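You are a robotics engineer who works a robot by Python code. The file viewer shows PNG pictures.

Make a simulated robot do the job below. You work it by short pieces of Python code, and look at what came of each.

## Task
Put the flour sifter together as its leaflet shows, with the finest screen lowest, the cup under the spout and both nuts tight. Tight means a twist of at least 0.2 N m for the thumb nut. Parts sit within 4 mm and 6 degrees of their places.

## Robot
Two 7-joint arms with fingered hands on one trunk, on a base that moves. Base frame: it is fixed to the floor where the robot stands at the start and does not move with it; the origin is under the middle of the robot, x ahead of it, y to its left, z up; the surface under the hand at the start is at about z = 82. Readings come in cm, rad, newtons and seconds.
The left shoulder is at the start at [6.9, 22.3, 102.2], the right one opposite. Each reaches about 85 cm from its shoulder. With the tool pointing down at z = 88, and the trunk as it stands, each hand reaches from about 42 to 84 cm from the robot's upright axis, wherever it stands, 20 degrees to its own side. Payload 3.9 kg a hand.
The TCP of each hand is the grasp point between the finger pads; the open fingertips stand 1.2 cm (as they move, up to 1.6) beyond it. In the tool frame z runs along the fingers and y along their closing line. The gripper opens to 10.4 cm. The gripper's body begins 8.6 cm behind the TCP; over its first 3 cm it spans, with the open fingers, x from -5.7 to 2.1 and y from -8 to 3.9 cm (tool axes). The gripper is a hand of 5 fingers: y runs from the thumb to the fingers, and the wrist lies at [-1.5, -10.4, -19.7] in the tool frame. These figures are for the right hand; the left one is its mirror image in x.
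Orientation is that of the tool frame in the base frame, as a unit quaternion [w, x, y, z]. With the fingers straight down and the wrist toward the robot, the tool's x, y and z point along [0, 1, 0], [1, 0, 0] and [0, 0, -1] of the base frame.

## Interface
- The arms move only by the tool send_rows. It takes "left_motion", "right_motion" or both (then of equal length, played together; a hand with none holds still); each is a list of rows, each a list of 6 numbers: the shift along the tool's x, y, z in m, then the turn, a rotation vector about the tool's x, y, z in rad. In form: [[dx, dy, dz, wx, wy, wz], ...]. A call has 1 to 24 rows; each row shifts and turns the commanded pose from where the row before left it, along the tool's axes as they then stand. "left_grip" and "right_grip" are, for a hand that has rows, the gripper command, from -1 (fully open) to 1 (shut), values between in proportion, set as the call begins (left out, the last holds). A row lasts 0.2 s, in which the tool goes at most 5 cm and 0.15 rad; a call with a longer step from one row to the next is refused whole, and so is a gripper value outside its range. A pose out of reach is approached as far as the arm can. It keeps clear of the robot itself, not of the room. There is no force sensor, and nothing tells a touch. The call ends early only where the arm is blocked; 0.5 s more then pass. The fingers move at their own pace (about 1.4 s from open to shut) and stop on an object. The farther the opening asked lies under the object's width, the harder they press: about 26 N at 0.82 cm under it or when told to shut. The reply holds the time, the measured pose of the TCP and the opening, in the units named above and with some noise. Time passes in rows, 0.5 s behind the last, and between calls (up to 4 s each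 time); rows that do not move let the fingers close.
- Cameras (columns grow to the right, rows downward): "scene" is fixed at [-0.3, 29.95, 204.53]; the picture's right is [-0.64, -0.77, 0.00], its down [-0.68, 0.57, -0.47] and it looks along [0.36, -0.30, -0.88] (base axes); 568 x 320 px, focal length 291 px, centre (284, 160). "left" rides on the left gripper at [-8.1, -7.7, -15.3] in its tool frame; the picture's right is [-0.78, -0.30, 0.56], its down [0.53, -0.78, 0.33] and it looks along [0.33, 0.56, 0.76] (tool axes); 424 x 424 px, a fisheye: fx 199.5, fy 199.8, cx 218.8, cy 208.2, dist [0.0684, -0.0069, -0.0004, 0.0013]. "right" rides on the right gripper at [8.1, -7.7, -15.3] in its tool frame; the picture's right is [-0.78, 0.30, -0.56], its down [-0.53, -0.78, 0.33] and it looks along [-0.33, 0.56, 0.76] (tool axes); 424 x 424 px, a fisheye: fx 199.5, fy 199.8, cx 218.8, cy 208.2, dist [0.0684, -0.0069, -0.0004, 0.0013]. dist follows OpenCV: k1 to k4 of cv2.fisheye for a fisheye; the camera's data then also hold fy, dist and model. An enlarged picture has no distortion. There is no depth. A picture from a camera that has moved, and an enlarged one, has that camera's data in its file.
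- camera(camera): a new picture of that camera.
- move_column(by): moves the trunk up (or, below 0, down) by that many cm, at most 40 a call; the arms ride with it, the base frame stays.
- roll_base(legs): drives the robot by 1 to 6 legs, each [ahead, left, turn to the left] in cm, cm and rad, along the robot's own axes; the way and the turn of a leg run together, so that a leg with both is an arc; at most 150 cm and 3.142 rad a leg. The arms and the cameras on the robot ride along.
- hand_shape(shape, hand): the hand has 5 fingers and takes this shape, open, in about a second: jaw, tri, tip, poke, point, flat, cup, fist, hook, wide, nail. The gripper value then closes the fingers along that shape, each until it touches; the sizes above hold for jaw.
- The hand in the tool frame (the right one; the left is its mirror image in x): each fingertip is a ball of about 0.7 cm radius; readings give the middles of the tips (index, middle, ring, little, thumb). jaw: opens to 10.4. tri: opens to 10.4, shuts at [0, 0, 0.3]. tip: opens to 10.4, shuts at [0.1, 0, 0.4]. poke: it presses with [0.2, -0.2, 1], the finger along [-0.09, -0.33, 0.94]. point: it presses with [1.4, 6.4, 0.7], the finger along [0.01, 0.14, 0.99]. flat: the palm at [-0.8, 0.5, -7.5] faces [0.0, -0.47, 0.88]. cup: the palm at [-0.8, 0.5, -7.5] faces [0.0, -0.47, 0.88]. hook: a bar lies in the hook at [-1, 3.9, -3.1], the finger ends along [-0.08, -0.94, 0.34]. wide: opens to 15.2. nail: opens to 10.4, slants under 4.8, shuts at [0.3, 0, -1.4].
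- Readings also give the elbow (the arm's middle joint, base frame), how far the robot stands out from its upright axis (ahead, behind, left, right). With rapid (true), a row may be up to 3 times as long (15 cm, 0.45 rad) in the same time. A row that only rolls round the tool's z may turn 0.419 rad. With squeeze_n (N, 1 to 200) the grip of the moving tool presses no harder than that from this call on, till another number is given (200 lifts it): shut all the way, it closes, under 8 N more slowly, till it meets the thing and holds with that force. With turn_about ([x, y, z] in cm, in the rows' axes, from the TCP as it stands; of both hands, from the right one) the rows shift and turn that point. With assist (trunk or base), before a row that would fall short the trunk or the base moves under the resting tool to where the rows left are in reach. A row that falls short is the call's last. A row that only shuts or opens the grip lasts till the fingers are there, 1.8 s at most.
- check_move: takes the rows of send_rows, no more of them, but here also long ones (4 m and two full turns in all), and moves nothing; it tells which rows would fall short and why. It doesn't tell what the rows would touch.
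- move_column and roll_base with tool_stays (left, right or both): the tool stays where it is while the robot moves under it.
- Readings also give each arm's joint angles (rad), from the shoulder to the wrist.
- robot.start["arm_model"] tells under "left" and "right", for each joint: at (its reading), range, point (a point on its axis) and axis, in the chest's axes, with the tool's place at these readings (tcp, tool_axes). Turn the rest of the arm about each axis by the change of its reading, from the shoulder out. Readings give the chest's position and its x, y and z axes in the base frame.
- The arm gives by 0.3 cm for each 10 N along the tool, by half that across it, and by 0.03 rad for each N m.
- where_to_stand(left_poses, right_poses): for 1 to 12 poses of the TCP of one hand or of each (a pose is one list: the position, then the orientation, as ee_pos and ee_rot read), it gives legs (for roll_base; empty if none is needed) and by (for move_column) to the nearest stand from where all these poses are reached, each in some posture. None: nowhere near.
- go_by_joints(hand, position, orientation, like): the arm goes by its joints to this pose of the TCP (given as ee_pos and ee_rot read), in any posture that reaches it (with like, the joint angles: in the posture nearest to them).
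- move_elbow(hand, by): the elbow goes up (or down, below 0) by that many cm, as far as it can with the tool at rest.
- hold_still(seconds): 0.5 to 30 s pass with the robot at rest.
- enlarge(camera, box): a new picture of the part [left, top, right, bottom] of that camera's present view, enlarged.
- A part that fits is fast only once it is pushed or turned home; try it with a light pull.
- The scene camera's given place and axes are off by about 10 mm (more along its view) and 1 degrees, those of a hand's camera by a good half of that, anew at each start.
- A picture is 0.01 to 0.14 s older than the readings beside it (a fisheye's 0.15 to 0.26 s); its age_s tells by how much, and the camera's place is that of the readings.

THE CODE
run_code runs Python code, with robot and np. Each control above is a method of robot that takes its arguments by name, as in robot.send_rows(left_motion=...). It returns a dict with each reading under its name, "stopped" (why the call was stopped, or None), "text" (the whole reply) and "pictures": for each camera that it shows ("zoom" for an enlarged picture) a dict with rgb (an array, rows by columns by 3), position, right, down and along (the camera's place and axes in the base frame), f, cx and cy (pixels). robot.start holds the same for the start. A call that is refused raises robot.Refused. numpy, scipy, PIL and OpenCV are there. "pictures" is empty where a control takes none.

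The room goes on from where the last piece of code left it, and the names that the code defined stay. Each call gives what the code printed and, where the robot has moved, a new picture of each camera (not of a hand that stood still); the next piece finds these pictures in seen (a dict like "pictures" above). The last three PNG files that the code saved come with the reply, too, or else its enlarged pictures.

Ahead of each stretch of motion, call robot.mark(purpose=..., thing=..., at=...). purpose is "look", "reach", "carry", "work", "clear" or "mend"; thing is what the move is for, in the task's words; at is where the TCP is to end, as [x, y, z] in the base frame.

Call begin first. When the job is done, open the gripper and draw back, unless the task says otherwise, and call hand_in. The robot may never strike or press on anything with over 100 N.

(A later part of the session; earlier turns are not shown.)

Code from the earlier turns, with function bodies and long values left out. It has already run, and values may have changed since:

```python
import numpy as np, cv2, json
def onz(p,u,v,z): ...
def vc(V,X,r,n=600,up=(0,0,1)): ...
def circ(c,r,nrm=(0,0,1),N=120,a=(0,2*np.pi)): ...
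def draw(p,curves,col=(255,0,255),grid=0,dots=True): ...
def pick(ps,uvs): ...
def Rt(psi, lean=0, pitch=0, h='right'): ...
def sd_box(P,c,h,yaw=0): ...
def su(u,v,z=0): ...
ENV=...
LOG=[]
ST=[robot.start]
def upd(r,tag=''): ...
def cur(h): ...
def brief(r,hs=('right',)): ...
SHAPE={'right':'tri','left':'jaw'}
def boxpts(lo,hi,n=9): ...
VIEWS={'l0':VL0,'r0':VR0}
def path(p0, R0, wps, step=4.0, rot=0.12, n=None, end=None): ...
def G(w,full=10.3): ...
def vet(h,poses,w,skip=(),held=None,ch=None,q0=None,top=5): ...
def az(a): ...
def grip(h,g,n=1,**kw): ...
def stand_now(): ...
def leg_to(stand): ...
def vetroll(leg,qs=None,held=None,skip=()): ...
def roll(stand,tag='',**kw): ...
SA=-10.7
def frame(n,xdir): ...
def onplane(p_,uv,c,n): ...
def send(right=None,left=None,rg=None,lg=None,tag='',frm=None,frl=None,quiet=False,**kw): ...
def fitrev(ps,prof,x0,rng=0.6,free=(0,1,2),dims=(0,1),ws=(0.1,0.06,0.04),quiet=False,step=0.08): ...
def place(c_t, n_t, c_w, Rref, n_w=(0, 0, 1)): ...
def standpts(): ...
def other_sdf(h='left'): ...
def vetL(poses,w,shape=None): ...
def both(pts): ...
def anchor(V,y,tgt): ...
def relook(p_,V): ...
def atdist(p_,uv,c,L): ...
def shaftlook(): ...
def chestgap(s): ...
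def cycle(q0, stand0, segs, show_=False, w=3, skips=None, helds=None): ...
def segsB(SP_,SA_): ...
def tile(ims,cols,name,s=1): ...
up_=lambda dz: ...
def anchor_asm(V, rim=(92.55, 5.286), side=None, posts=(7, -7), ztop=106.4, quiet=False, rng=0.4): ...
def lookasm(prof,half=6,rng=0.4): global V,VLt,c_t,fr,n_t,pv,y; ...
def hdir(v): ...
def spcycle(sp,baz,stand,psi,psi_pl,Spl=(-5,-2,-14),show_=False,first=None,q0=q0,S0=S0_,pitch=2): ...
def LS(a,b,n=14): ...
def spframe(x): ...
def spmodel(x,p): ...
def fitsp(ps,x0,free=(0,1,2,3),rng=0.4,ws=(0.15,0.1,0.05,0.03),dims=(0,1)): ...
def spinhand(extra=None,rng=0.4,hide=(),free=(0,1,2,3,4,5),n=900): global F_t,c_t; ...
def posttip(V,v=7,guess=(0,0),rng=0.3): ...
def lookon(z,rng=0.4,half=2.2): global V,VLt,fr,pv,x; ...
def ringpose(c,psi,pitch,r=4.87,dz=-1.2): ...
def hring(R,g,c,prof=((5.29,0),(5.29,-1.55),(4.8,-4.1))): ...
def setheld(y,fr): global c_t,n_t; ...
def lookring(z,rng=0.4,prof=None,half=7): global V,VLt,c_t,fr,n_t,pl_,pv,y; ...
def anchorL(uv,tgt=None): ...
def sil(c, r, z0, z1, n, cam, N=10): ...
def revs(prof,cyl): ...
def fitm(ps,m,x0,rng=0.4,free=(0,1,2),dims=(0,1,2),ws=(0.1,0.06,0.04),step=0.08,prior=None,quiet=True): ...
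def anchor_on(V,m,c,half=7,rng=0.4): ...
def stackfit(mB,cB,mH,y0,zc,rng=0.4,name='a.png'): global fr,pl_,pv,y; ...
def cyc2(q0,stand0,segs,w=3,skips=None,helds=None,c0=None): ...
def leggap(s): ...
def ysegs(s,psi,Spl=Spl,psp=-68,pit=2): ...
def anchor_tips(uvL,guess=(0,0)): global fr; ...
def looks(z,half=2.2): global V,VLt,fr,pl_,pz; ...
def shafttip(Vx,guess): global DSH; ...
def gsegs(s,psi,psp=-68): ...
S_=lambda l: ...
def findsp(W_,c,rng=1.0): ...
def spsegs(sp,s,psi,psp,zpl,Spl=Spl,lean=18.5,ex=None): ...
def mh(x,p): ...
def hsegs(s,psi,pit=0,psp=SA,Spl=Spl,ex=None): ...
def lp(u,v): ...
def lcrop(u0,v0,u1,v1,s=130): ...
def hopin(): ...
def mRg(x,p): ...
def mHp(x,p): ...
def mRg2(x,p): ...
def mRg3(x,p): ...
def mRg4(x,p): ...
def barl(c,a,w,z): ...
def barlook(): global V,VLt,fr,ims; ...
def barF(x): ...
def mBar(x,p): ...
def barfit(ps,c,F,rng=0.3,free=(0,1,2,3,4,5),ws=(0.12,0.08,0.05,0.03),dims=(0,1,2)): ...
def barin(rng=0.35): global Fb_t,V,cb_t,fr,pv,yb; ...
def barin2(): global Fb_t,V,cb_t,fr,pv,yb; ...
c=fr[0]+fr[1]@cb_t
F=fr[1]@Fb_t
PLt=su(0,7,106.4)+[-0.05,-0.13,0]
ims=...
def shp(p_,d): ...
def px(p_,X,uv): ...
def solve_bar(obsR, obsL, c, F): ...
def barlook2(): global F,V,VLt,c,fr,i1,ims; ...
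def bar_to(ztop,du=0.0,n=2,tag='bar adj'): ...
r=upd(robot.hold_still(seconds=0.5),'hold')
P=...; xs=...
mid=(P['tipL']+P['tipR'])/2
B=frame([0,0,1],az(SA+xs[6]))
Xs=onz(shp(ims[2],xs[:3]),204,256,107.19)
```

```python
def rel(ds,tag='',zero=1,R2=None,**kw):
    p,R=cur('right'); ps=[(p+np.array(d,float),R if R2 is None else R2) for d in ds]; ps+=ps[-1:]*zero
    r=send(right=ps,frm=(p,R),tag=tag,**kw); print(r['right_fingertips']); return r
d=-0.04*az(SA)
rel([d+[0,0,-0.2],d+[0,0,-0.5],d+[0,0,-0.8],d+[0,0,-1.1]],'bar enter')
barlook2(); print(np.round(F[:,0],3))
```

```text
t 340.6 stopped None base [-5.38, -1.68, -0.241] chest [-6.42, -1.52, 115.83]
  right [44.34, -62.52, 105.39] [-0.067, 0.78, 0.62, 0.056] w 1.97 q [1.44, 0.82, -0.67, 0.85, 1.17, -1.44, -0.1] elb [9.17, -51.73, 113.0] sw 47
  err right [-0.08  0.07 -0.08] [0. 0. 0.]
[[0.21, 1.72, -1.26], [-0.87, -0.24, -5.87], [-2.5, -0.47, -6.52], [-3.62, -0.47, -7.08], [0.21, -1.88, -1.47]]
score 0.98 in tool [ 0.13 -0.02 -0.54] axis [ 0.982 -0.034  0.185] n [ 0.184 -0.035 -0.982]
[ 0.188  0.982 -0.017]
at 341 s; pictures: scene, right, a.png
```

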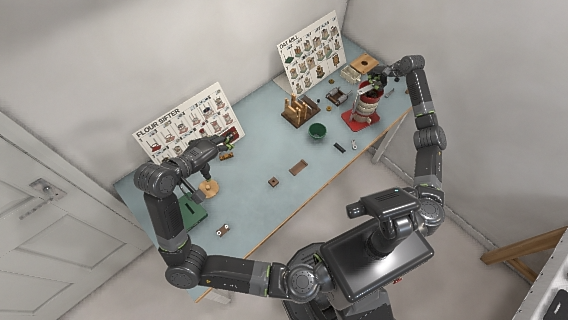

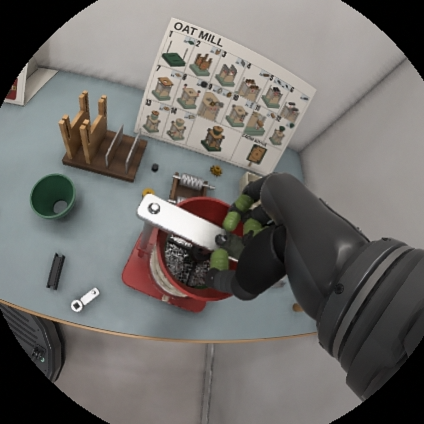

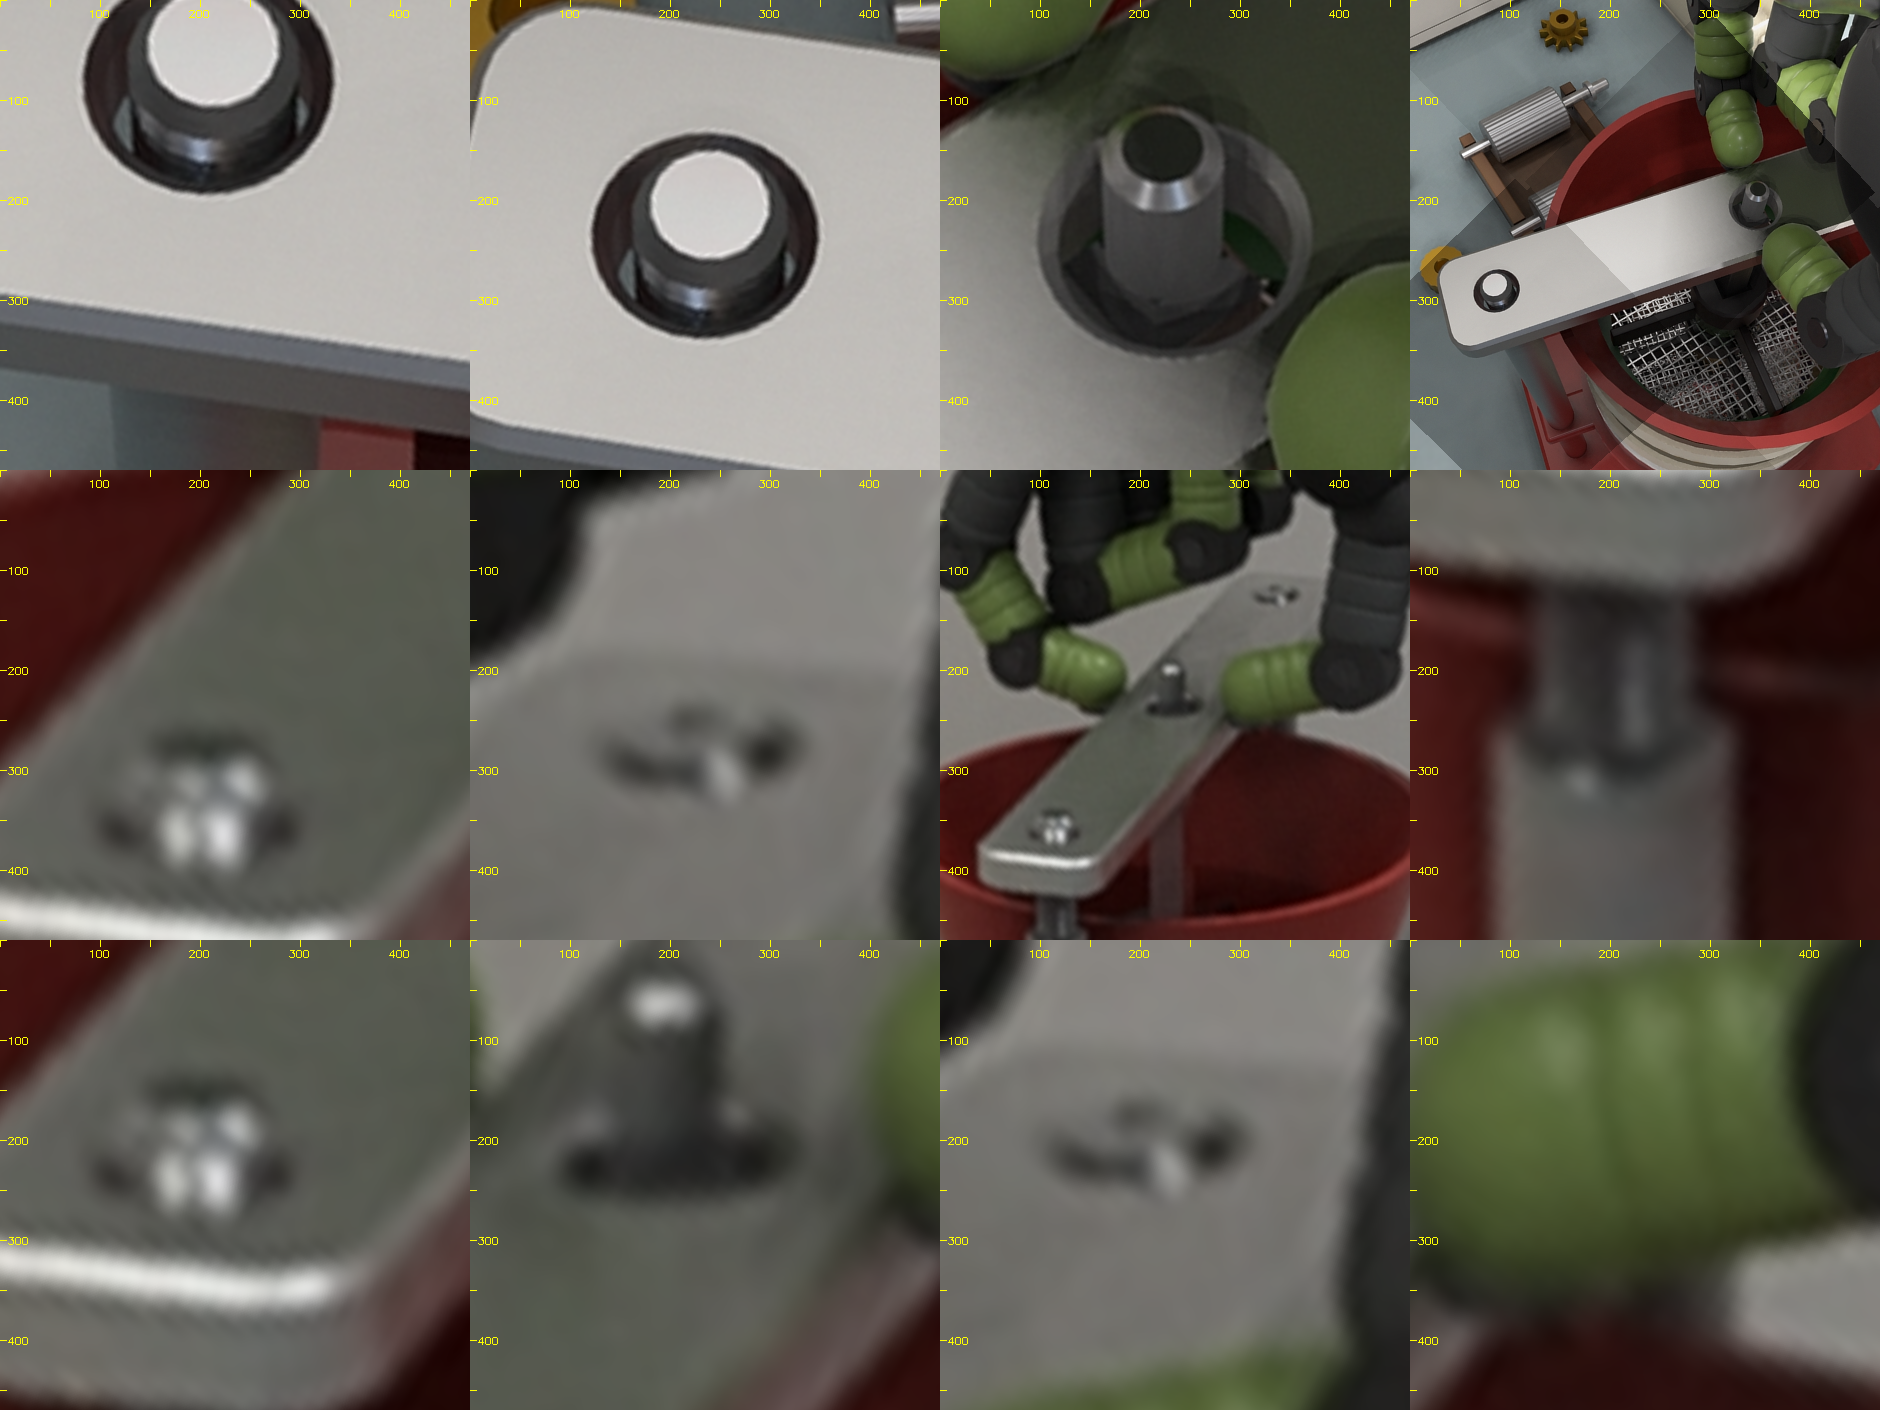

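```python
rel([[0,0,-0.4],[0,0,-0.85],[0,0,-1.3],[0,0,-1.65],[0,0,-1.83]],'bar seat')
i1=barin2()
V,VLt,fr=both(boxpts(su(-4,-9,102),su(4,9,109)))
tile([draw(vc(V,su(0,3,104.5),6,900),[],grid=50),draw(vc(VLt,su(0,0,105),5,900),[],grid=50)],2,'a.png')
```

```text
t 341.9 stopped None base [-5.38, -1.68, -0.241] chest [-6.46, -1.49, 115.84]
  right [44.33, -62.59, 103.78] [-0.065, 0.779, 0.621, 0.055] w 1.89 q [1.4, 0.83, -0.66, 0.86, 1.18, -1.41, -0.11] elb [8.78, -52.11, 112.18] sw 47
  err right [-0.01 -0.07  0.22] [-0.25 -0.07  0.16]
[[0.21, 1.72, -1.26], [-0.87, -0.24, -5.87], [-2.5, -0.47, -6.52], [-3.62, -0.47, -7.08], [0.24, -1.9, -1.49]]
score 0.85 in tool [ 0.16 -0.04 -0.57] axis [ 0.985 -0.024  0.17 ] n [ 0.17   0.006 -0.985]
at 342 s; pictures: scene, right, a.png
```

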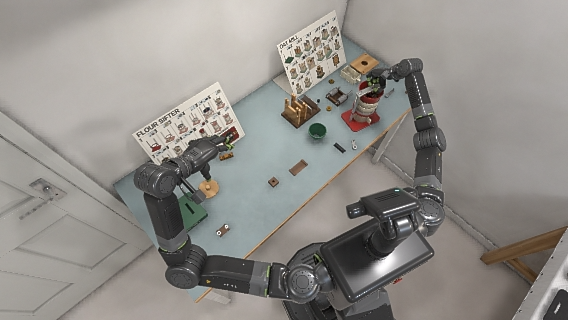

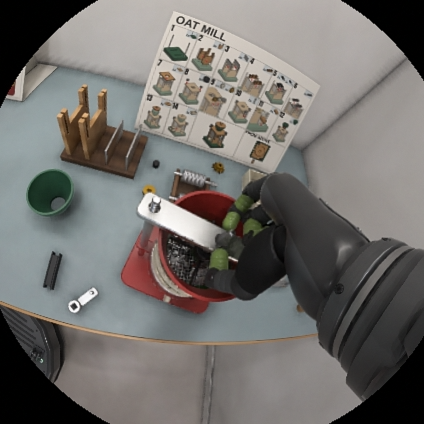

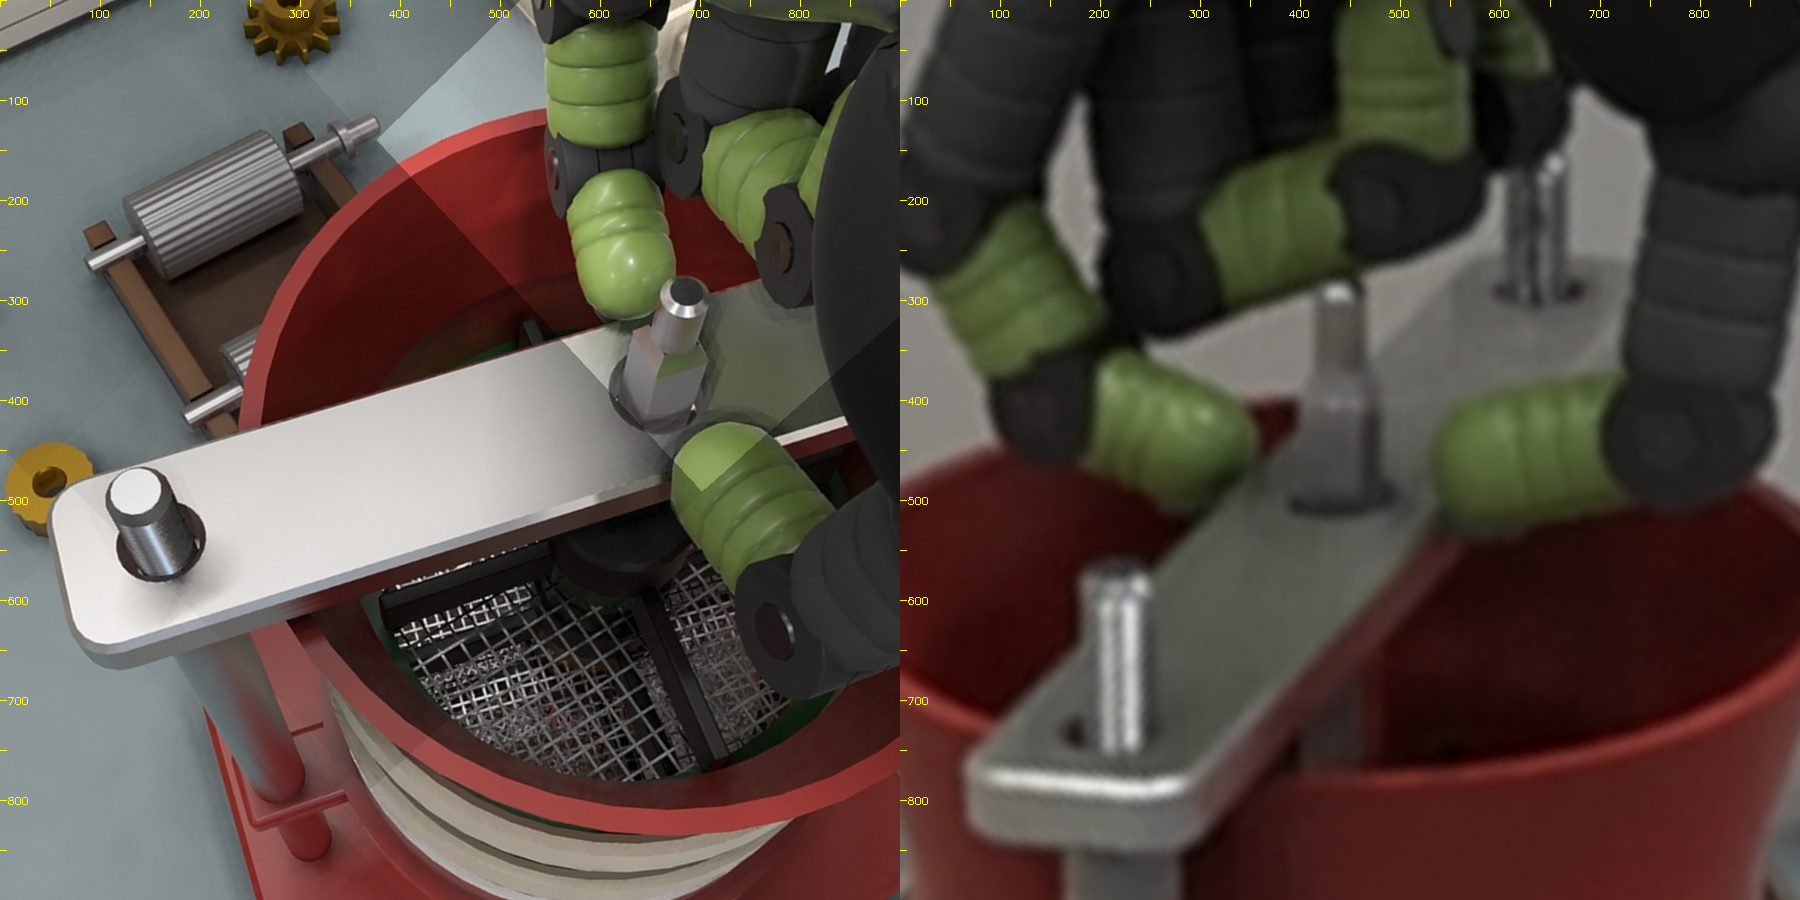

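```python
V43=VIEWS['r43']
Wg=[np.array([41.4,24.8,83.0]),np.array([41.3,28.8,83.0])]
ims=[vc(V43,(41.35,26.8,82.8),4,900),vc(VIEWS['r39'],(41.35,26.8,82.8),4,900)]
tile([draw(i,Wg,grid=50) for i in ims],2,'a.png'); print([np.round(i['position'],1) for i in ims])
```

```text
[array([ 31.6,  13.5, 107.8]), array([ 27.8,  33.1, 100.9])]
at 342 s; pictures: a.png
```

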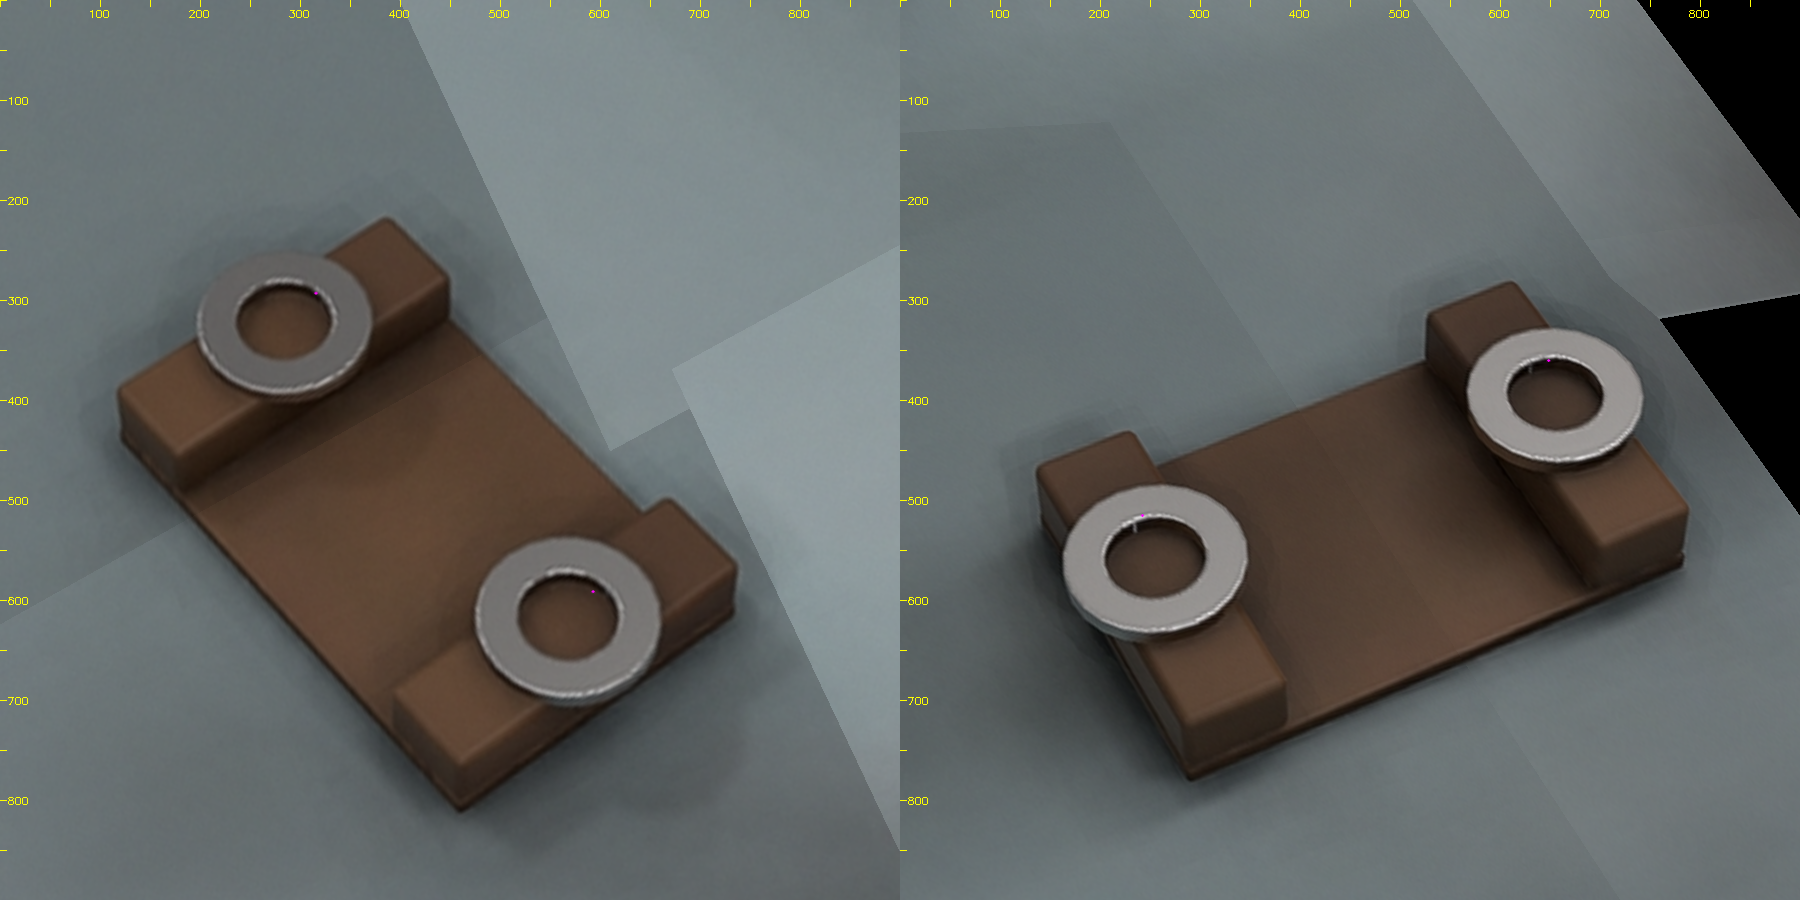

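```python
W1=pick(ims,[(568,614),(655,395)]); W2=pick(ims,[(284,320),(255,558)])
a=pick(ims,[(460,752),(686,506)]); b=pick(ims,[(737,567),(612,282)]); print('ridge az',np.degrees(np.arctan2(*(b-a)[[1,0]])),np.linalg.norm(b-a))
pick(ims,[(460,811),(684,565)])
ENV['bar']=lambda P:sd_box((P-su(0,0,104.1))@frame([0,0,1],az(SA)),(-1.3,-8.3,-0.4),(1.3,8.3,0.4)) 
for l in LOG:
    if l[1].get('right_width',9)<3 and abs(l[1]['right_fingertips'][1][2]+5.5)<1.2 and l[1]['right_fingertips'][0][2]>-0.5: print(l[0],l[1]['right_width'],l[1]['right_fingertips'])
```

```text
[41.17 24.84 82.78] [0. 0.]
[40.96 28.83 82.81] [0. 0.]
[40.15 24.8  81.98] [0.27 0.27]
[42.75 24.45 82.56] [0. 0.]
ridge az -7.658676259615003 2.687047046991167
[40.13 24.73 81.05] [0.3 0.3]
shaft at 2.43 [[0.13, 1.43, 0.3], [-0.89, -0.41, -4.92], [-2.52, -0.76, -5.63], [-3.67, -0.93, -6.28], [0.04, -1.48, 0.08]]
shaft centre 2.66 [[-0.03, 2.12, 0.35], [-0.96, -0.39, -4.78], [-2.53, -0.72, -5.53], [-3.63, -0.84, -6.2], [0.05, -2.21, 0.3]]
grip 0.21 [[0.2, 0.62, 0.37], [-0.82, -0.36, -5.37], [-2.52, -0.77, -6.13], [-3.69, -0.8, -6.62], [-0.07, -1.06, 0.17]]
shaft lift 0.18 [[0.2, 0.62, 0.37], [-0.89, -0.2, -5.91], [-2.49, -0.51, -6.57], [-3.71, -0.49, -7.06], [-0.01, -1.02, 0.28]]
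shaft over 0.14 [[0.11, 0.7, 0.36], [-0.89, -0.2, -5.91], [-2.48, -0.39, -6.52], [-3.71, -0.49, -7.06], [0.05, -0.91, 0.15]]
shaft align 0.14 [[0.11, 0.7, 0.36], [-0.89, -0.2, -5.91], [-2.48, -0.39, -6.52], [-3.71, -0.49, -7.06], [0.09, -0.91, 0.28]]
shaft in 0.14 [[0.11, 0.7, 0.36], [-0.89, -0.2, -5.91], [-2.48, -0.39, -6.52], [-3.71, -0.49, -7.06], [0.09, -0.91, 0.28]]
grip 1.88 [[0.06, 2.01, 0.47], [-0.85, -0.37, -4.66], [-2.53, -0.68, -5.49], [-3.62, -0.8, -6.19], [0.14, -1.18, 0.25]]
blue lift 1.81 [[0.07, 1.92, 0.43], [-0.73, -0.43, -5.61], [-2.51, -0.56, -6.28], [-3.64, -0.66, -6.8], [0.08, -1.12, 0.34]]
blue up 1.67 [[0.07, 1.92, 0.43], [-0.75, -0.33, -5.54], [-2.48, -0.48, -6.34], [-3.64, -0.66, -6.78], [0.25, -1.14, 0.28]]
blue to sifter 1.84 [[0.06, 1.82, 0.29], [-0.75, -0.33, -5.54], [-2.48, -0.48, -6.34], [-3.64, -0.66, -6.78], [0.25, -1.14, 0.28]]
blue on tip 1.85 [[0.06, 1.82, 0.29], [-0.75, -0.33, -5.54], [-2.48, -0.48, -6.34], [-3.64, -0.66, -6.78], [0.25, -1.14, 0.28]]
blue slide 1.85 [[0.06, 1.82, 0.29], [-0.75, -0.33, -5.54], [-2.48, -0.48, -6.34], [-3.64, -0.66, -6.78], [0.25, -1.14, 0.28]]
blue seat 1.7 [[0.03, 1.97, 0.51], [-0.8, -0.23, -5.84], [-2.49, -0.39, -6.38], [-3.57, -0.57, -7.0], [0.36, -0.87, 0.23]]
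unload 1.59 [[0.03, 1.97, 0.51], [-0.84, -0.19, -5.85], [-2.52, -0.55, -6.49], [-3.74, -0.6, -7.02], [0.3, -1.08, 0.31]]
seat 1.59 [[0.03, 1.97, 0.51], [-0.81, -0.27, -5.67], [-2.46, -0.57, -6.32], [-3.64, -0.6, -6.9], [0.17, -1.14, 0.22]]
grip 2.03 [[-0.01, 1.49, 0.4], [-0.83, -0.3, -5.21], [-2.36, -0.71, -6.06], [-3.62, -0.84, -6.71], [0.04, -1.92, 0.3]]
lift spA 2.03 [[-0.01, 1.49, 0.4], [-0.87, -0.18, -5.91], [-2.52, -0.43, -6.5], [-3.63, -0.61, -7.03], [0.04, -1.92, 0.3]]
 2.01 [[-0.01, 1.49, 0.4], [-0.87, -0.18, -5.91], [-2.52, -0.43, -6.5], [-3.63, -0.61, -7.03], [0.04, -1.92, 0.3]]
over tip 2.01 [[-0.01, 1.49, 0.4], [-0.87, -0.18, -5.91], [-2.52, -0.43, -6.5], [-3.63, -0.61, -7.03], [0.04, -1.92, 0.3]]
on tip 2.01 [[-0.01, 1.49, 0.4], [-0.87, -0.18, -5.91], [-2.52, -0.43, -6.5], [-3.63, -0.61, -7.03], [0.04, -1.92, 0.3]]
on square 2.0 [[-0.07, 1.58, 0.36], [-0.87, -0.18, -5.91], [-2.48, -0.49, -6.61], [-3.69, -0.56, -7.09], [-0.03, -1.9, 0.28]]
slide spA 2.01 [[-0.07, 1.58, 0.36], [-0.87, -0.18, -5.91], [-2.48, -0.49, -6.61], [-3.69, -0.56, -7.09], [-0.03, -1.9, 0.28]]
seat spA 2.06 [[-0.07, 1.58, 0.36], [-0.87, -0.18, -5.91], [-2.48, -0.49, -6.61], [-3.69, -0.56, -7.09], [-0.03, -1.84, 0.24]]
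grip 1.8 [[0.01, 2.02, 0.38], [-0.91, -0.37, -4.7], [-2.5, -0.68, -5.45], [-3.59, -0.7, -6.22], [0.0, -1.29, 0.31]]
lift yellow 1.79 [[0.12, 1.83, 0.4], [-0.68, -0.35, -5.57], [-2.48, -0.59, -6.31], [-3.64, -0.66, -6.8], [0.0, -1.29, 0.31]]
carry yellow 1.72 [[-0.06, 1.83, 0.35], [-0.83, -0.32, -5.7], [-2.55, -0.5, -6.38], [-3.68, -0.67, -6.91], [0.06, -1.27, 0.28]]
 1.79 [[0.13, 1.72, 0.49], [-0.83, -0.32, -5.7], [-2.55, -0.5, -6.38], [-3.68, -0.67, -6.91], [-0.05, -1.33, 0.29]]
yellow on tip 1.79 [[0.13, 1.72, 0.49], [-0.83, -0.32, -5.7], [-2.55, -0.5, -6.38], [-3.68, -0.67, -6.91], [-0.05, -1.33, 0.29]]
slide yellow 1.79 [[0.13, 1.72, 0.49], [-0.83, -0.32, -5.7], [-2.55, -0.5, -6.38], [-3.68, -0.67, -6.91], [-0.05, -1.33, 0.29]]
yellow in 1.89 [[0.01, 1.79, 0.41], [-0.83, -0.32, -5.7], [-2.55, -0.5, -6.38], [-3.68, -0.67, -6.91], [0.07, -1.24, 0.22]]
yellow seat 1.89 [[0.01, 1.79, 0.41], [-0.83, -0.32, -5.7], [-2.55, -0.5, -6.38], [-3.68, -0.67, -6.91], [0.07, -1.24, 0.22]]
grip 2.06 [[-0.02, 1.6, 0.42], [-0.74, -0.38, -5.28], [-2.51, -0.65, -5.99], [-3.6, -0.7, -6.58], [0.03, -1.85, 0.35]]
lift spB 2.06 [[0.01, 1.73, 0.4], [-0.83, -0.36, -5.85], [-2.59, -0.38, -6.48], [-3.67, -0.52, -7.06], [0.11, -1.76, 0.28]]
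 2.06 [[0.01, 1.73, 0.4], [-0.83, -0.36, -5.85], [-2.59, -0.38, -6.48], [-3.67, -0.52, -7.06], [0.01, -1.79, 0.28]]
spB on tip 2.12 [[-0.05, 1.64, 0.4], [-0.83, -0.36, -5.85], [-2.59, -0.38, -6.48], [-3.67, -0.52, -7.06], [-0.01, -1.85, 0.27]]
slide spB 2.17 [[-0.05, 1.64, 0.4], [-0.83, -0.36, -5.85], [-2.59, -0.38, -6.48], [-3.67, -0.52, -7.06], [-0.01, -1.85, 0.27]]
seat spB 2.18 [[-0.05, 1.64, 0.4], [-0.83, -0.36, -5.85], [-2.59, -0.38, -6.48], [-3.67, -0.52, -7.06], [0.09, -1.87, 0.33]]
grip 1.31 [[-0.04, 1.8, 0.52], [-0.85, -0.29, -4.71], [-2.5, -0.68, -5.53], [-3.65, -0.91, -6.2], [0.06, -1.41, 0.42]]
lift green 1.38 [[0.02, 1.66, 0.34], [-0.75, -0.28, -5.64], [-2.48, -0.6, -6.31], [-3.6, -0.61, -6.89], [0.04, -1.33, 0.26]]
carry green 1.45 [[0.02, 1.66, 0.34], [-0.75, -0.28, -5.64], [-2.43, -0.46, -6.4], [-3.72, -0.64, -6.89], [0.1, -1.21, 0.3]]
green on tip 1.45 [[0.02, 1.66, 0.34], [-0.75, -0.28, -5.64], [-2.43, -0.46, -6.4], [-3.72, -0.64, -6.89], [0.1, -1.21, 0.3]]
slide green 1.45 [[0.02, 1.66, 0.34], [-0.75, -0.28, -5.64], [-2.43, -0.46, -6.4], [-3.72, -0.64, -6.89], [0.1, -1.21, 0.3]]
green in 1.45 [[0.02, 1.66, 0.34], [-0.75, -0.28, -5.64], [-2.43, -0.46, -6.4], [-3.72, -0.64, -6.89], [0.1, -1.21, 0.3]]
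green seat 1.45 [[0.02, 1.66, 0.34], [-0.75, -0.28, -5.64], [-2.43, -0.46, -6.4], [-3.72, -0.64, -6.89], [0.1, -1.21, 0.3]]
grip 1.99 [[0.03, 1.68, 0.48], [-0.91, -0.41, -5.26], [-2.49, -0.73, -6.1], [-3.59, -0.67, -6.6], [-0.07, -1.77, 0.31]]
lift spC 2.01 [[0.01, 1.52, 0.47], [-0.88, -0.32, -5.75], [-2.52, -0.53, -6.47], [-3.7, -0.53, -6.95], [-0.07, -1.77, 0.31]]
 2.02 [[0.01, 1.52, 0.47], [-0.88, -0.32, -5.75], [-2.52, -0.53, -6.47], [-3.7, -0.53, -6.95], [-0.07, -1.77, 0.31]]
spC over tip 2.02 [[0.01, 1.52, 0.47], [-0.88, -0.32, -5.75], [-2.44, -0.42, -6.56], [-3.7, -0.53, -6.95], [-0.07, -1.77, 0.31]]
spC on 2.02 [[0.01, 1.52, 0.47], [-0.88, -0.32, -5.75], [-2.44, -0.42, -6.56], [-3.7, -0.53, -6.95], [-0.07, -1.77, 0.31]]
slide spC 2.02 [[0.01, 1.52, 0.47], [-0.88, -0.32, -5.75], [-2.44, -0.42, -6.56], [-3.7, -0.53, -6.95], [-0.07, -1.77, 0.31]]
at 342 s; pictures: none, as the robot has not moved
```

```python
ENV['bar']=lambda P:sd_box(P,su(0,0,104.1),(1.3,8.3,0.4),SA)
p,R=cur('right'); SHAPE['right']='tip'
exitw=[(p+[0,0,2.5],R),(p+[-0.5,1.5,6.5],R),(p+[-2,10,8],Rt(-5,3,0))]
def wsegs(W,s,psi,v,psp=SA,pit=0,Spl=Spl,ex=None):
    Rg=Rt(psi,0,pit); g=W+[0,0,0.3]; Rpl=Rt(psp,0,pit); o=az(s[2]-40)
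    return [('move',ex or exitw),('roll',s),('move',[(g+o*3+[0,0,12],Rt(psi-3,2,pit+2)),(g+[0,0,5],Rg),(g,Rg)]),
          ('for',(Spl,[(g+[0,0,5],Rg),(g+o*4+[0,0,14],Rg),(su(-1,v,110.5),Rpl)],2)),('roll',Spl),('move',[(su(0,v,109),Rpl),(su(0,v,105.7),Rpl)])]
for s in [(-5,0,40),(-5,0,50),(-5,0,60),(-5,4,40),(-5,6,50),(-7,10,35),(-5,3,55)]:
    for psi in (65,75,90):
        o=cyc2(ST[0]['right_joint angles'],stand_now(),wsegs(W1,s,psi,-7),w=2.3,skips={0:'all',5:'all'}); print(s,psi,o[:3],round(leggap(s),1),round(chestgap(s),1) if 0 else '')
SHAPE['right']='nail'
```

```text
(-5, 0, 40) 65 (np.float64(0.28), (5.0, 'oatbase', 'little', 2), 39) 28.9 
(-5, 0, 40) 75 (np.float64(0.28), (4.9, 'oatbase', 'little', 2), 39) 28.9 
(-5, 0, 40) 90 (np.float64(0.28), (5.2, 'oatbase', 'little', 2), 39) 28.9 
(-5, 0, 50) 65 (np.float64(0.28), (5.0, 'oatbase', 'little', 2), 35) 28.9 
(-5, 0, 50) 75 (np.float64(0.28), (4.9, 'oatbase', 'little', 2), 35) 28.9 
(-5, 0, 50) 90 (np.float64(0.28), (5.2, 'oatbase', 'little', 2), 35) 28.9 
(-5, 0, 60) 65 (np.float64(0.28), (5.0, 'oatbase', 'little', 2), 33) 28.9 
(-5, 0, 60) 75 (np.float64(0.28), (4.9, 'oatbase', 'little', 2), 33) 28.9 
(-5, 0, 60) 90 (np.float64(0.28), (5.2, 'oatbase', 'little', 2), 33) 28.9 
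(-5, 4, 40) 65 (np.float64(0.28), (5.0, 'oatbase', 'little', 2), 38) 25.7 
(-5, 4, 40) 75 (np.float64(0.28), (4.9, 'oatbase', 'little', 2), 38) 25.7 
(-5, 4, 40) 90 (np.float64(0.28), (5.2, 'oatbase', 'little', 2), 38) 25.7 
(-5, 6, 50) 65 (np.float64(0.28), (5.0, 'oatbase', 'little', 2), 35) 24.1 
(-5, 6, 50) 75 (np.float64(0.28), (4.9, 'oatbase', 'little', 2), 35) 24.1 
(-5, 6, 50) 90 (np.float64(0.28), (5.2, 'oatbase', 'little', 2), 35) 24.1 
(-7, 10, 35) 65 (np.float64(0.28), (5.0, 'oatbase', 'little', 2), 38) 22.5 
(-7, 10, 35) 75 (np.float64(0.28), (4.9, 'oatbase', 'little', 2), 38) 22.5 
(-7, 10, 35) 90 (np.float64(0.28), (5.2, 'oatbase', 'little', 2), 38) 22.5 
(-5, 3, 55) 65 (np.float64(0.28), (5.0, 'oatbase', 'little', 2), 33) 26.5 
(-5, 3, 55) 75 (np.float64(0.28), (4.9, 'oatbase', 'little', 2), 33) 26.5 
(-5, 3, 55) 90 (np.float64(0.28), (5.2, 'oatbase', 'little', 2), 33) 26.5
at 342 s; pictures: none, as the robot has not moved
```

```python
robot.mark(purpose='clear',thing='bar',at=[42.3,-52.6,111.8])
r=grip('right',G(3.6))
p,R=cur('right'); exitw=[(p+[0,0,2.5],R),(p+[-0.5,1.5,6.5],R),(p+[-2,10,8],Rt(-5,3,0))]
ps=path(p,R,exitw); vet('right',ps,3.6); r=send(right=ps,tag='exit bar')
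robot.mark(purpose='reach',thing='washer',at=[41.2,24.8,83.1])
r=upd(robot.hand_shape(shape='tip',hand='right'),'tip'); SHAPE['right']='tip'
V,VLt,fr=both(boxpts(su(-6,-9,97),su(6,9,108))); VIEWS['l46']=VLt; VIEWS['r46']=V
pl_=vc(VLt,su(0,0,104),6.5,1100)
tile([draw(vc(V,su(0,5,103.5),6,1100),[],grid=50),draw(pl_,[],grid=50)],2,'a.png')
```

```text
grip t 343.5 None w 3.7 [[0.27, 2.64, -1.42], [-0.79, -0.44, -4.86], [-2.52, -0.66, -5.7], [-3.71, -0.89, -6.2], [0.1, -2.61, -1.54]]
  rows 6 margin 0.42 (row 5 j6) dq 0.18 q [1.43, 0.87, -0.68, 1.32, 1.18, -1.59, 0.11] sw 50 elb [8.0, -53.0, 113.0] [(0.1, 'shaft', 'middle', 0), (0.4, 'bar', 'index', 0), (1.2, 'postR', 'little', 0), (1.4, 'hopper', 'index', 0), (3.0, 'sp1', 'index', 0)]
t 345.3 stopped None base [-5.38, -1.68, -0.241] chest [-6.43, -1.48, 115.83]
  right [42.26, -52.59, 111.63] [-0.016, 0.737, 0.675, 0.018] w 3.65 q [1.42, 0.87, -0.65, 1.34, 1.16, -1.61, 0.12] elb [7.68, -52.64, 112.44] sw 49
  err right [-0.11 -0.04  0.06] [-0.24 -0.02 -0.03]
at 346 s; pictures: scene, right, a.png
```

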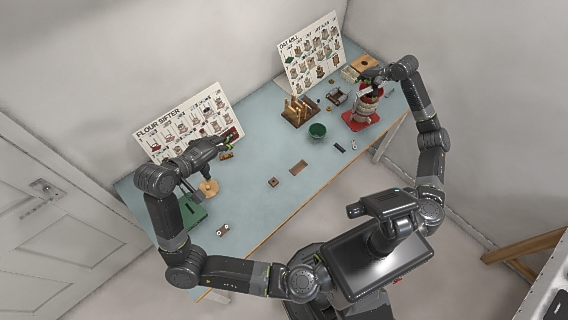

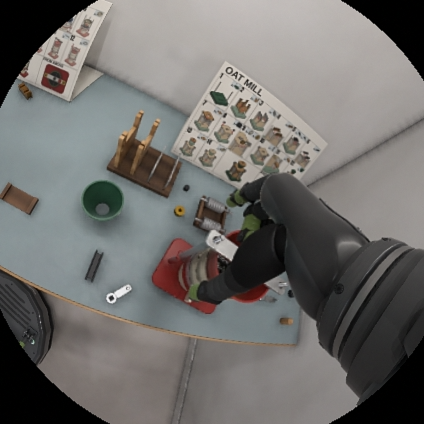

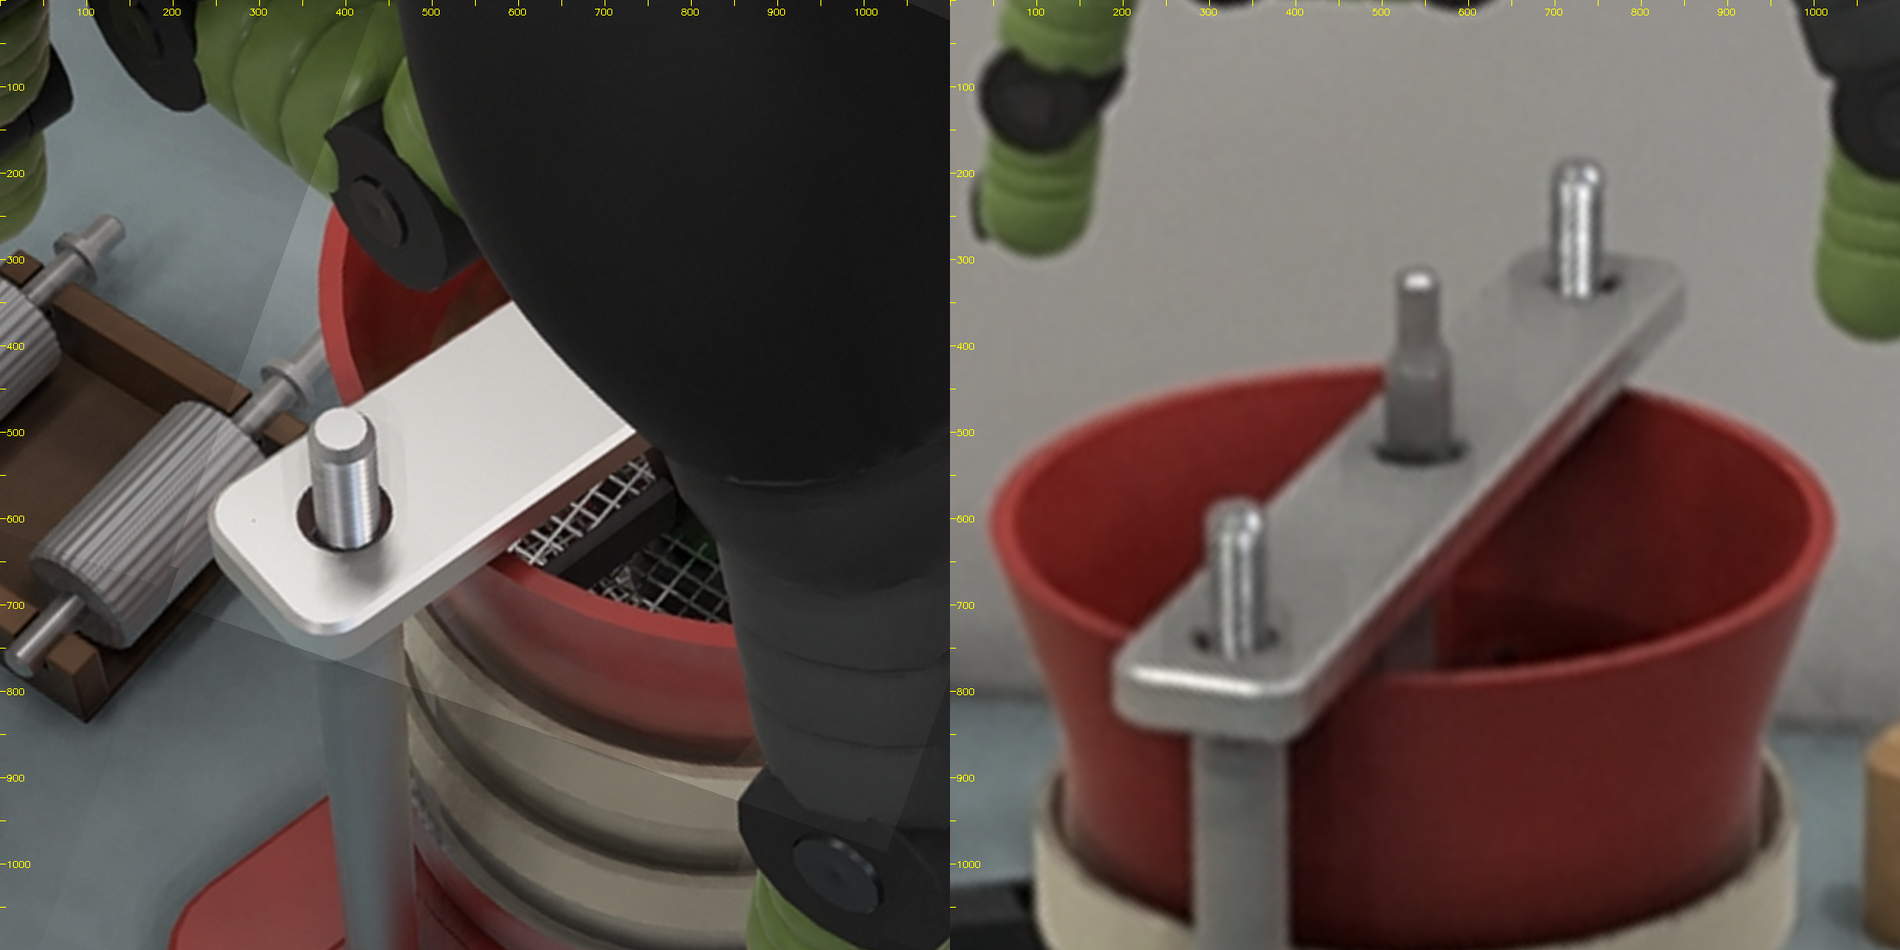

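```python
anchorL((335,585),PLt); pl2=vc(VLt,su(0,0,104),6.5,1100); dd=np.array(pl2['position'])-np.array(pl_['position'])
P_=shp(pl_,dd); e=az(SA+90)
for n_,uv,X0 in (('hole L',(333,737),PLt),('tip R',(727,190),PLt-14*e),('hole R',(732,328),PLt-14*e),('shaft tip',(543,313),PLt-7*e),('hole C',(543,520),PLt-7*e),('bar end top',(305,793),PLt+1.25*e),('bar end bottom',(305,853),PLt+1.35*e)):
    print(n_,np.round(onplane(P_,uv,X0,e),2))
yh=fitrev([pl2],[(5.77,0)],list(su(0,0,103.55)),rng=0.3,free=(0,2,4,5),dims=(0,2)); 
# same for the earlier picture without the bar
L44=VIEWS['l44']; p44=vc(L44,PLt-[0,0,1.4],2,600); p46=vc(VLt,PLt-[0,0,1.4],2,600)
tile([draw(pl2,[circ(yh[:3],5.77)]),draw(p44,[],grid=50),draw(p46,[],grid=50)],3,'a.png')
```

```text
left shift [-0.12 -0.09  0.18]
hole L [ 45.72 -55.81 104.58]
tip R [ 43.11 -69.56 106.34]
hole R [ 43.03 -69.55 104.51]
shaft tip [ 44.4  -62.68 107.14]
hole C [ 44.4  -62.68 104.54]
bar end top [ 45.81 -54.56 104.44]
bar end bottom [ 45.8  -54.45 103.77]
fit [ 4.44690e+01 -6.25500e+01  1.03599e+02  0.00000e+00  2.00000e-03
  0.00000e+00] med 0.008 inl 0.84
at 346 s; pictures: a.png
```

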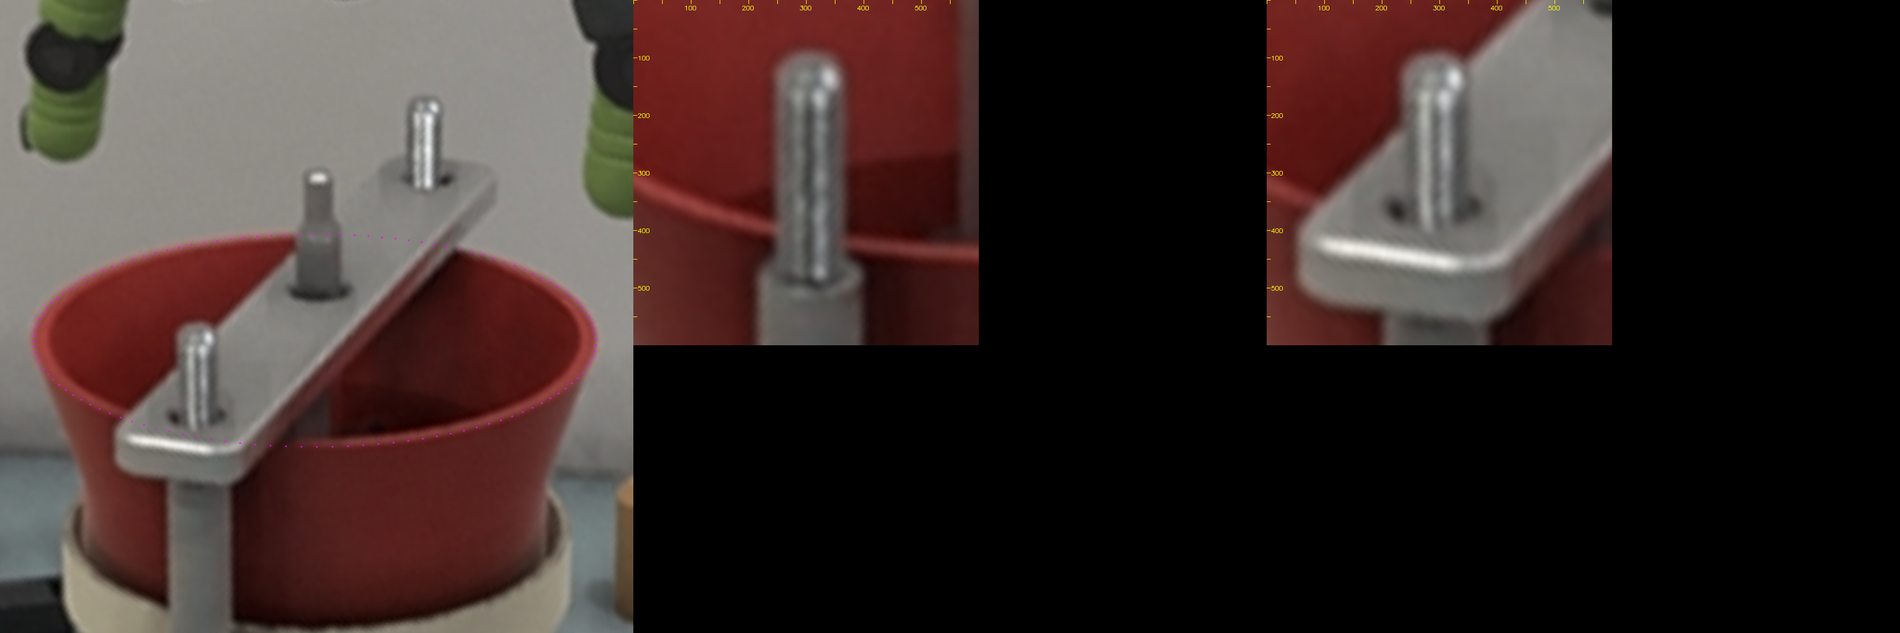

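```python
Sw=(-5,-1,50); vetroll(leg_to(Sw))
r=roll(Sw,'to washer 1')
p,R=cur('right'); Rg=Rt(75,0,0); g=W1+[0,0,0.3]
ps=path(p,R,[(g+az(10)*3+[0,0,12],Rt(72,2,2)),(g+[0,0,3.5],Rg)]); vet('right',ps,2.4)
```

```text
roll [0.6, 0.56, 1.11] chest gap 10.8 [(5.3, 'postL', 'right', 'index', 0), (6.7, 'bar', 'right', 'index', 0), (7.4, 'hopper', 'right', 'index', 0), (9.0, 'shaft', 'right', 'little', 0)]
t 349.6 stopped None base [-4.54, -1.14, 0.857] chest [-5.56, -2.09, 115.65]
  stand [-4.54 -1.14 49.1 ] right [62.08, 17.9, 111.74] w 9.95
  rows 11 margin 0.40 (row 0 j6) dq 0.11 q [0.84, 0.81, -0.84, 1.92, 0.86, -1.22, 0.42] sw 63 elb [42.0, -15.0, 100.0] [(3.4, 'table', 'index', 10), (7.4, 'oatbase', 'little', 10), (10.6, 'oatp1', 'little', 5), (11.9, 'disc', 'little', 10), (13.5, 'oatp2', 'index', 6)]
at 350 s; pictures: scene, right, left
```

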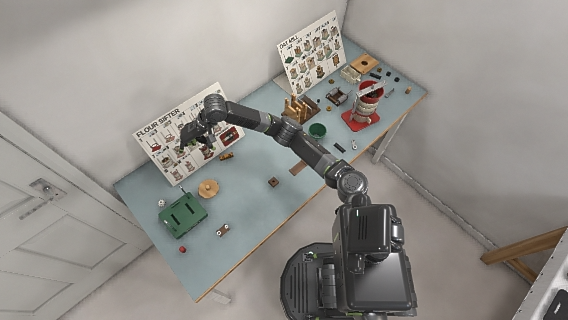

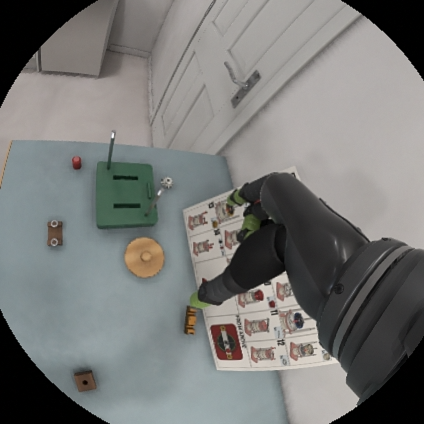

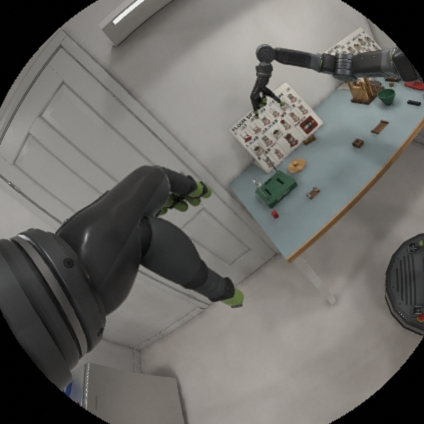

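```python
ps=path(p,R,[(g+az(10)*3+[0,0,12],Rt(72,2,2)),(g+[0,0,2.2],Rg)]); ps.append(ps[-1])
r=send(right=ps,rg=G(2.6),tag='w1 hover'); print(r['right_fingertips'])
def wlook(W,h=3.2):
    global V,VLt,fr,ims
    p,R=cur('right')
    V,VLt,fr=both(np.vstack([boxpts(W-[2,2,1],W+[2,5,1],4),boxpts(p-[3,3,1],p+[3,3,2],4)]))
    C=[W,fr[0]+fr[1]@[0.0,1.8,0.4],fr[0]+fr[1]@[0.0,-1.8,0.4]]
    ims=[vc(X,c_,1.3 if i<3 else h,470) for X in (V,VLt) for i,c_ in enumerate(C+[(W+fr[0])/2])]; tile([draw(i,[],grid=50) for i in ims],4,'a.png')
wlook(W1)
```

```text
t 352.9 stopped None base [-4.54, -1.14, 0.857] chest [-5.75, -2.04, 115.76]
  right [41.5, 24.8, 85.21] [0.002, 0.132, 0.991, 0.0] w 2.54 q [0.8, 0.8, -0.84, 1.91, 0.83, -1.2, 0.41] elb [42.07, -15.46, 99.21] sw 63
  err right [ 0.33 -0.04 -0.07] [-0.03 -0.23 -0.17]
[[-0.04, 1.89, 0.38], [-0.9, -0.43, -4.64], [-2.49, -0.7, -5.49], [-3.61, -0.74, -6.15], [0.04, -2.11, 0.32]]
at 353 s; pictures: scene, right, a.png
```

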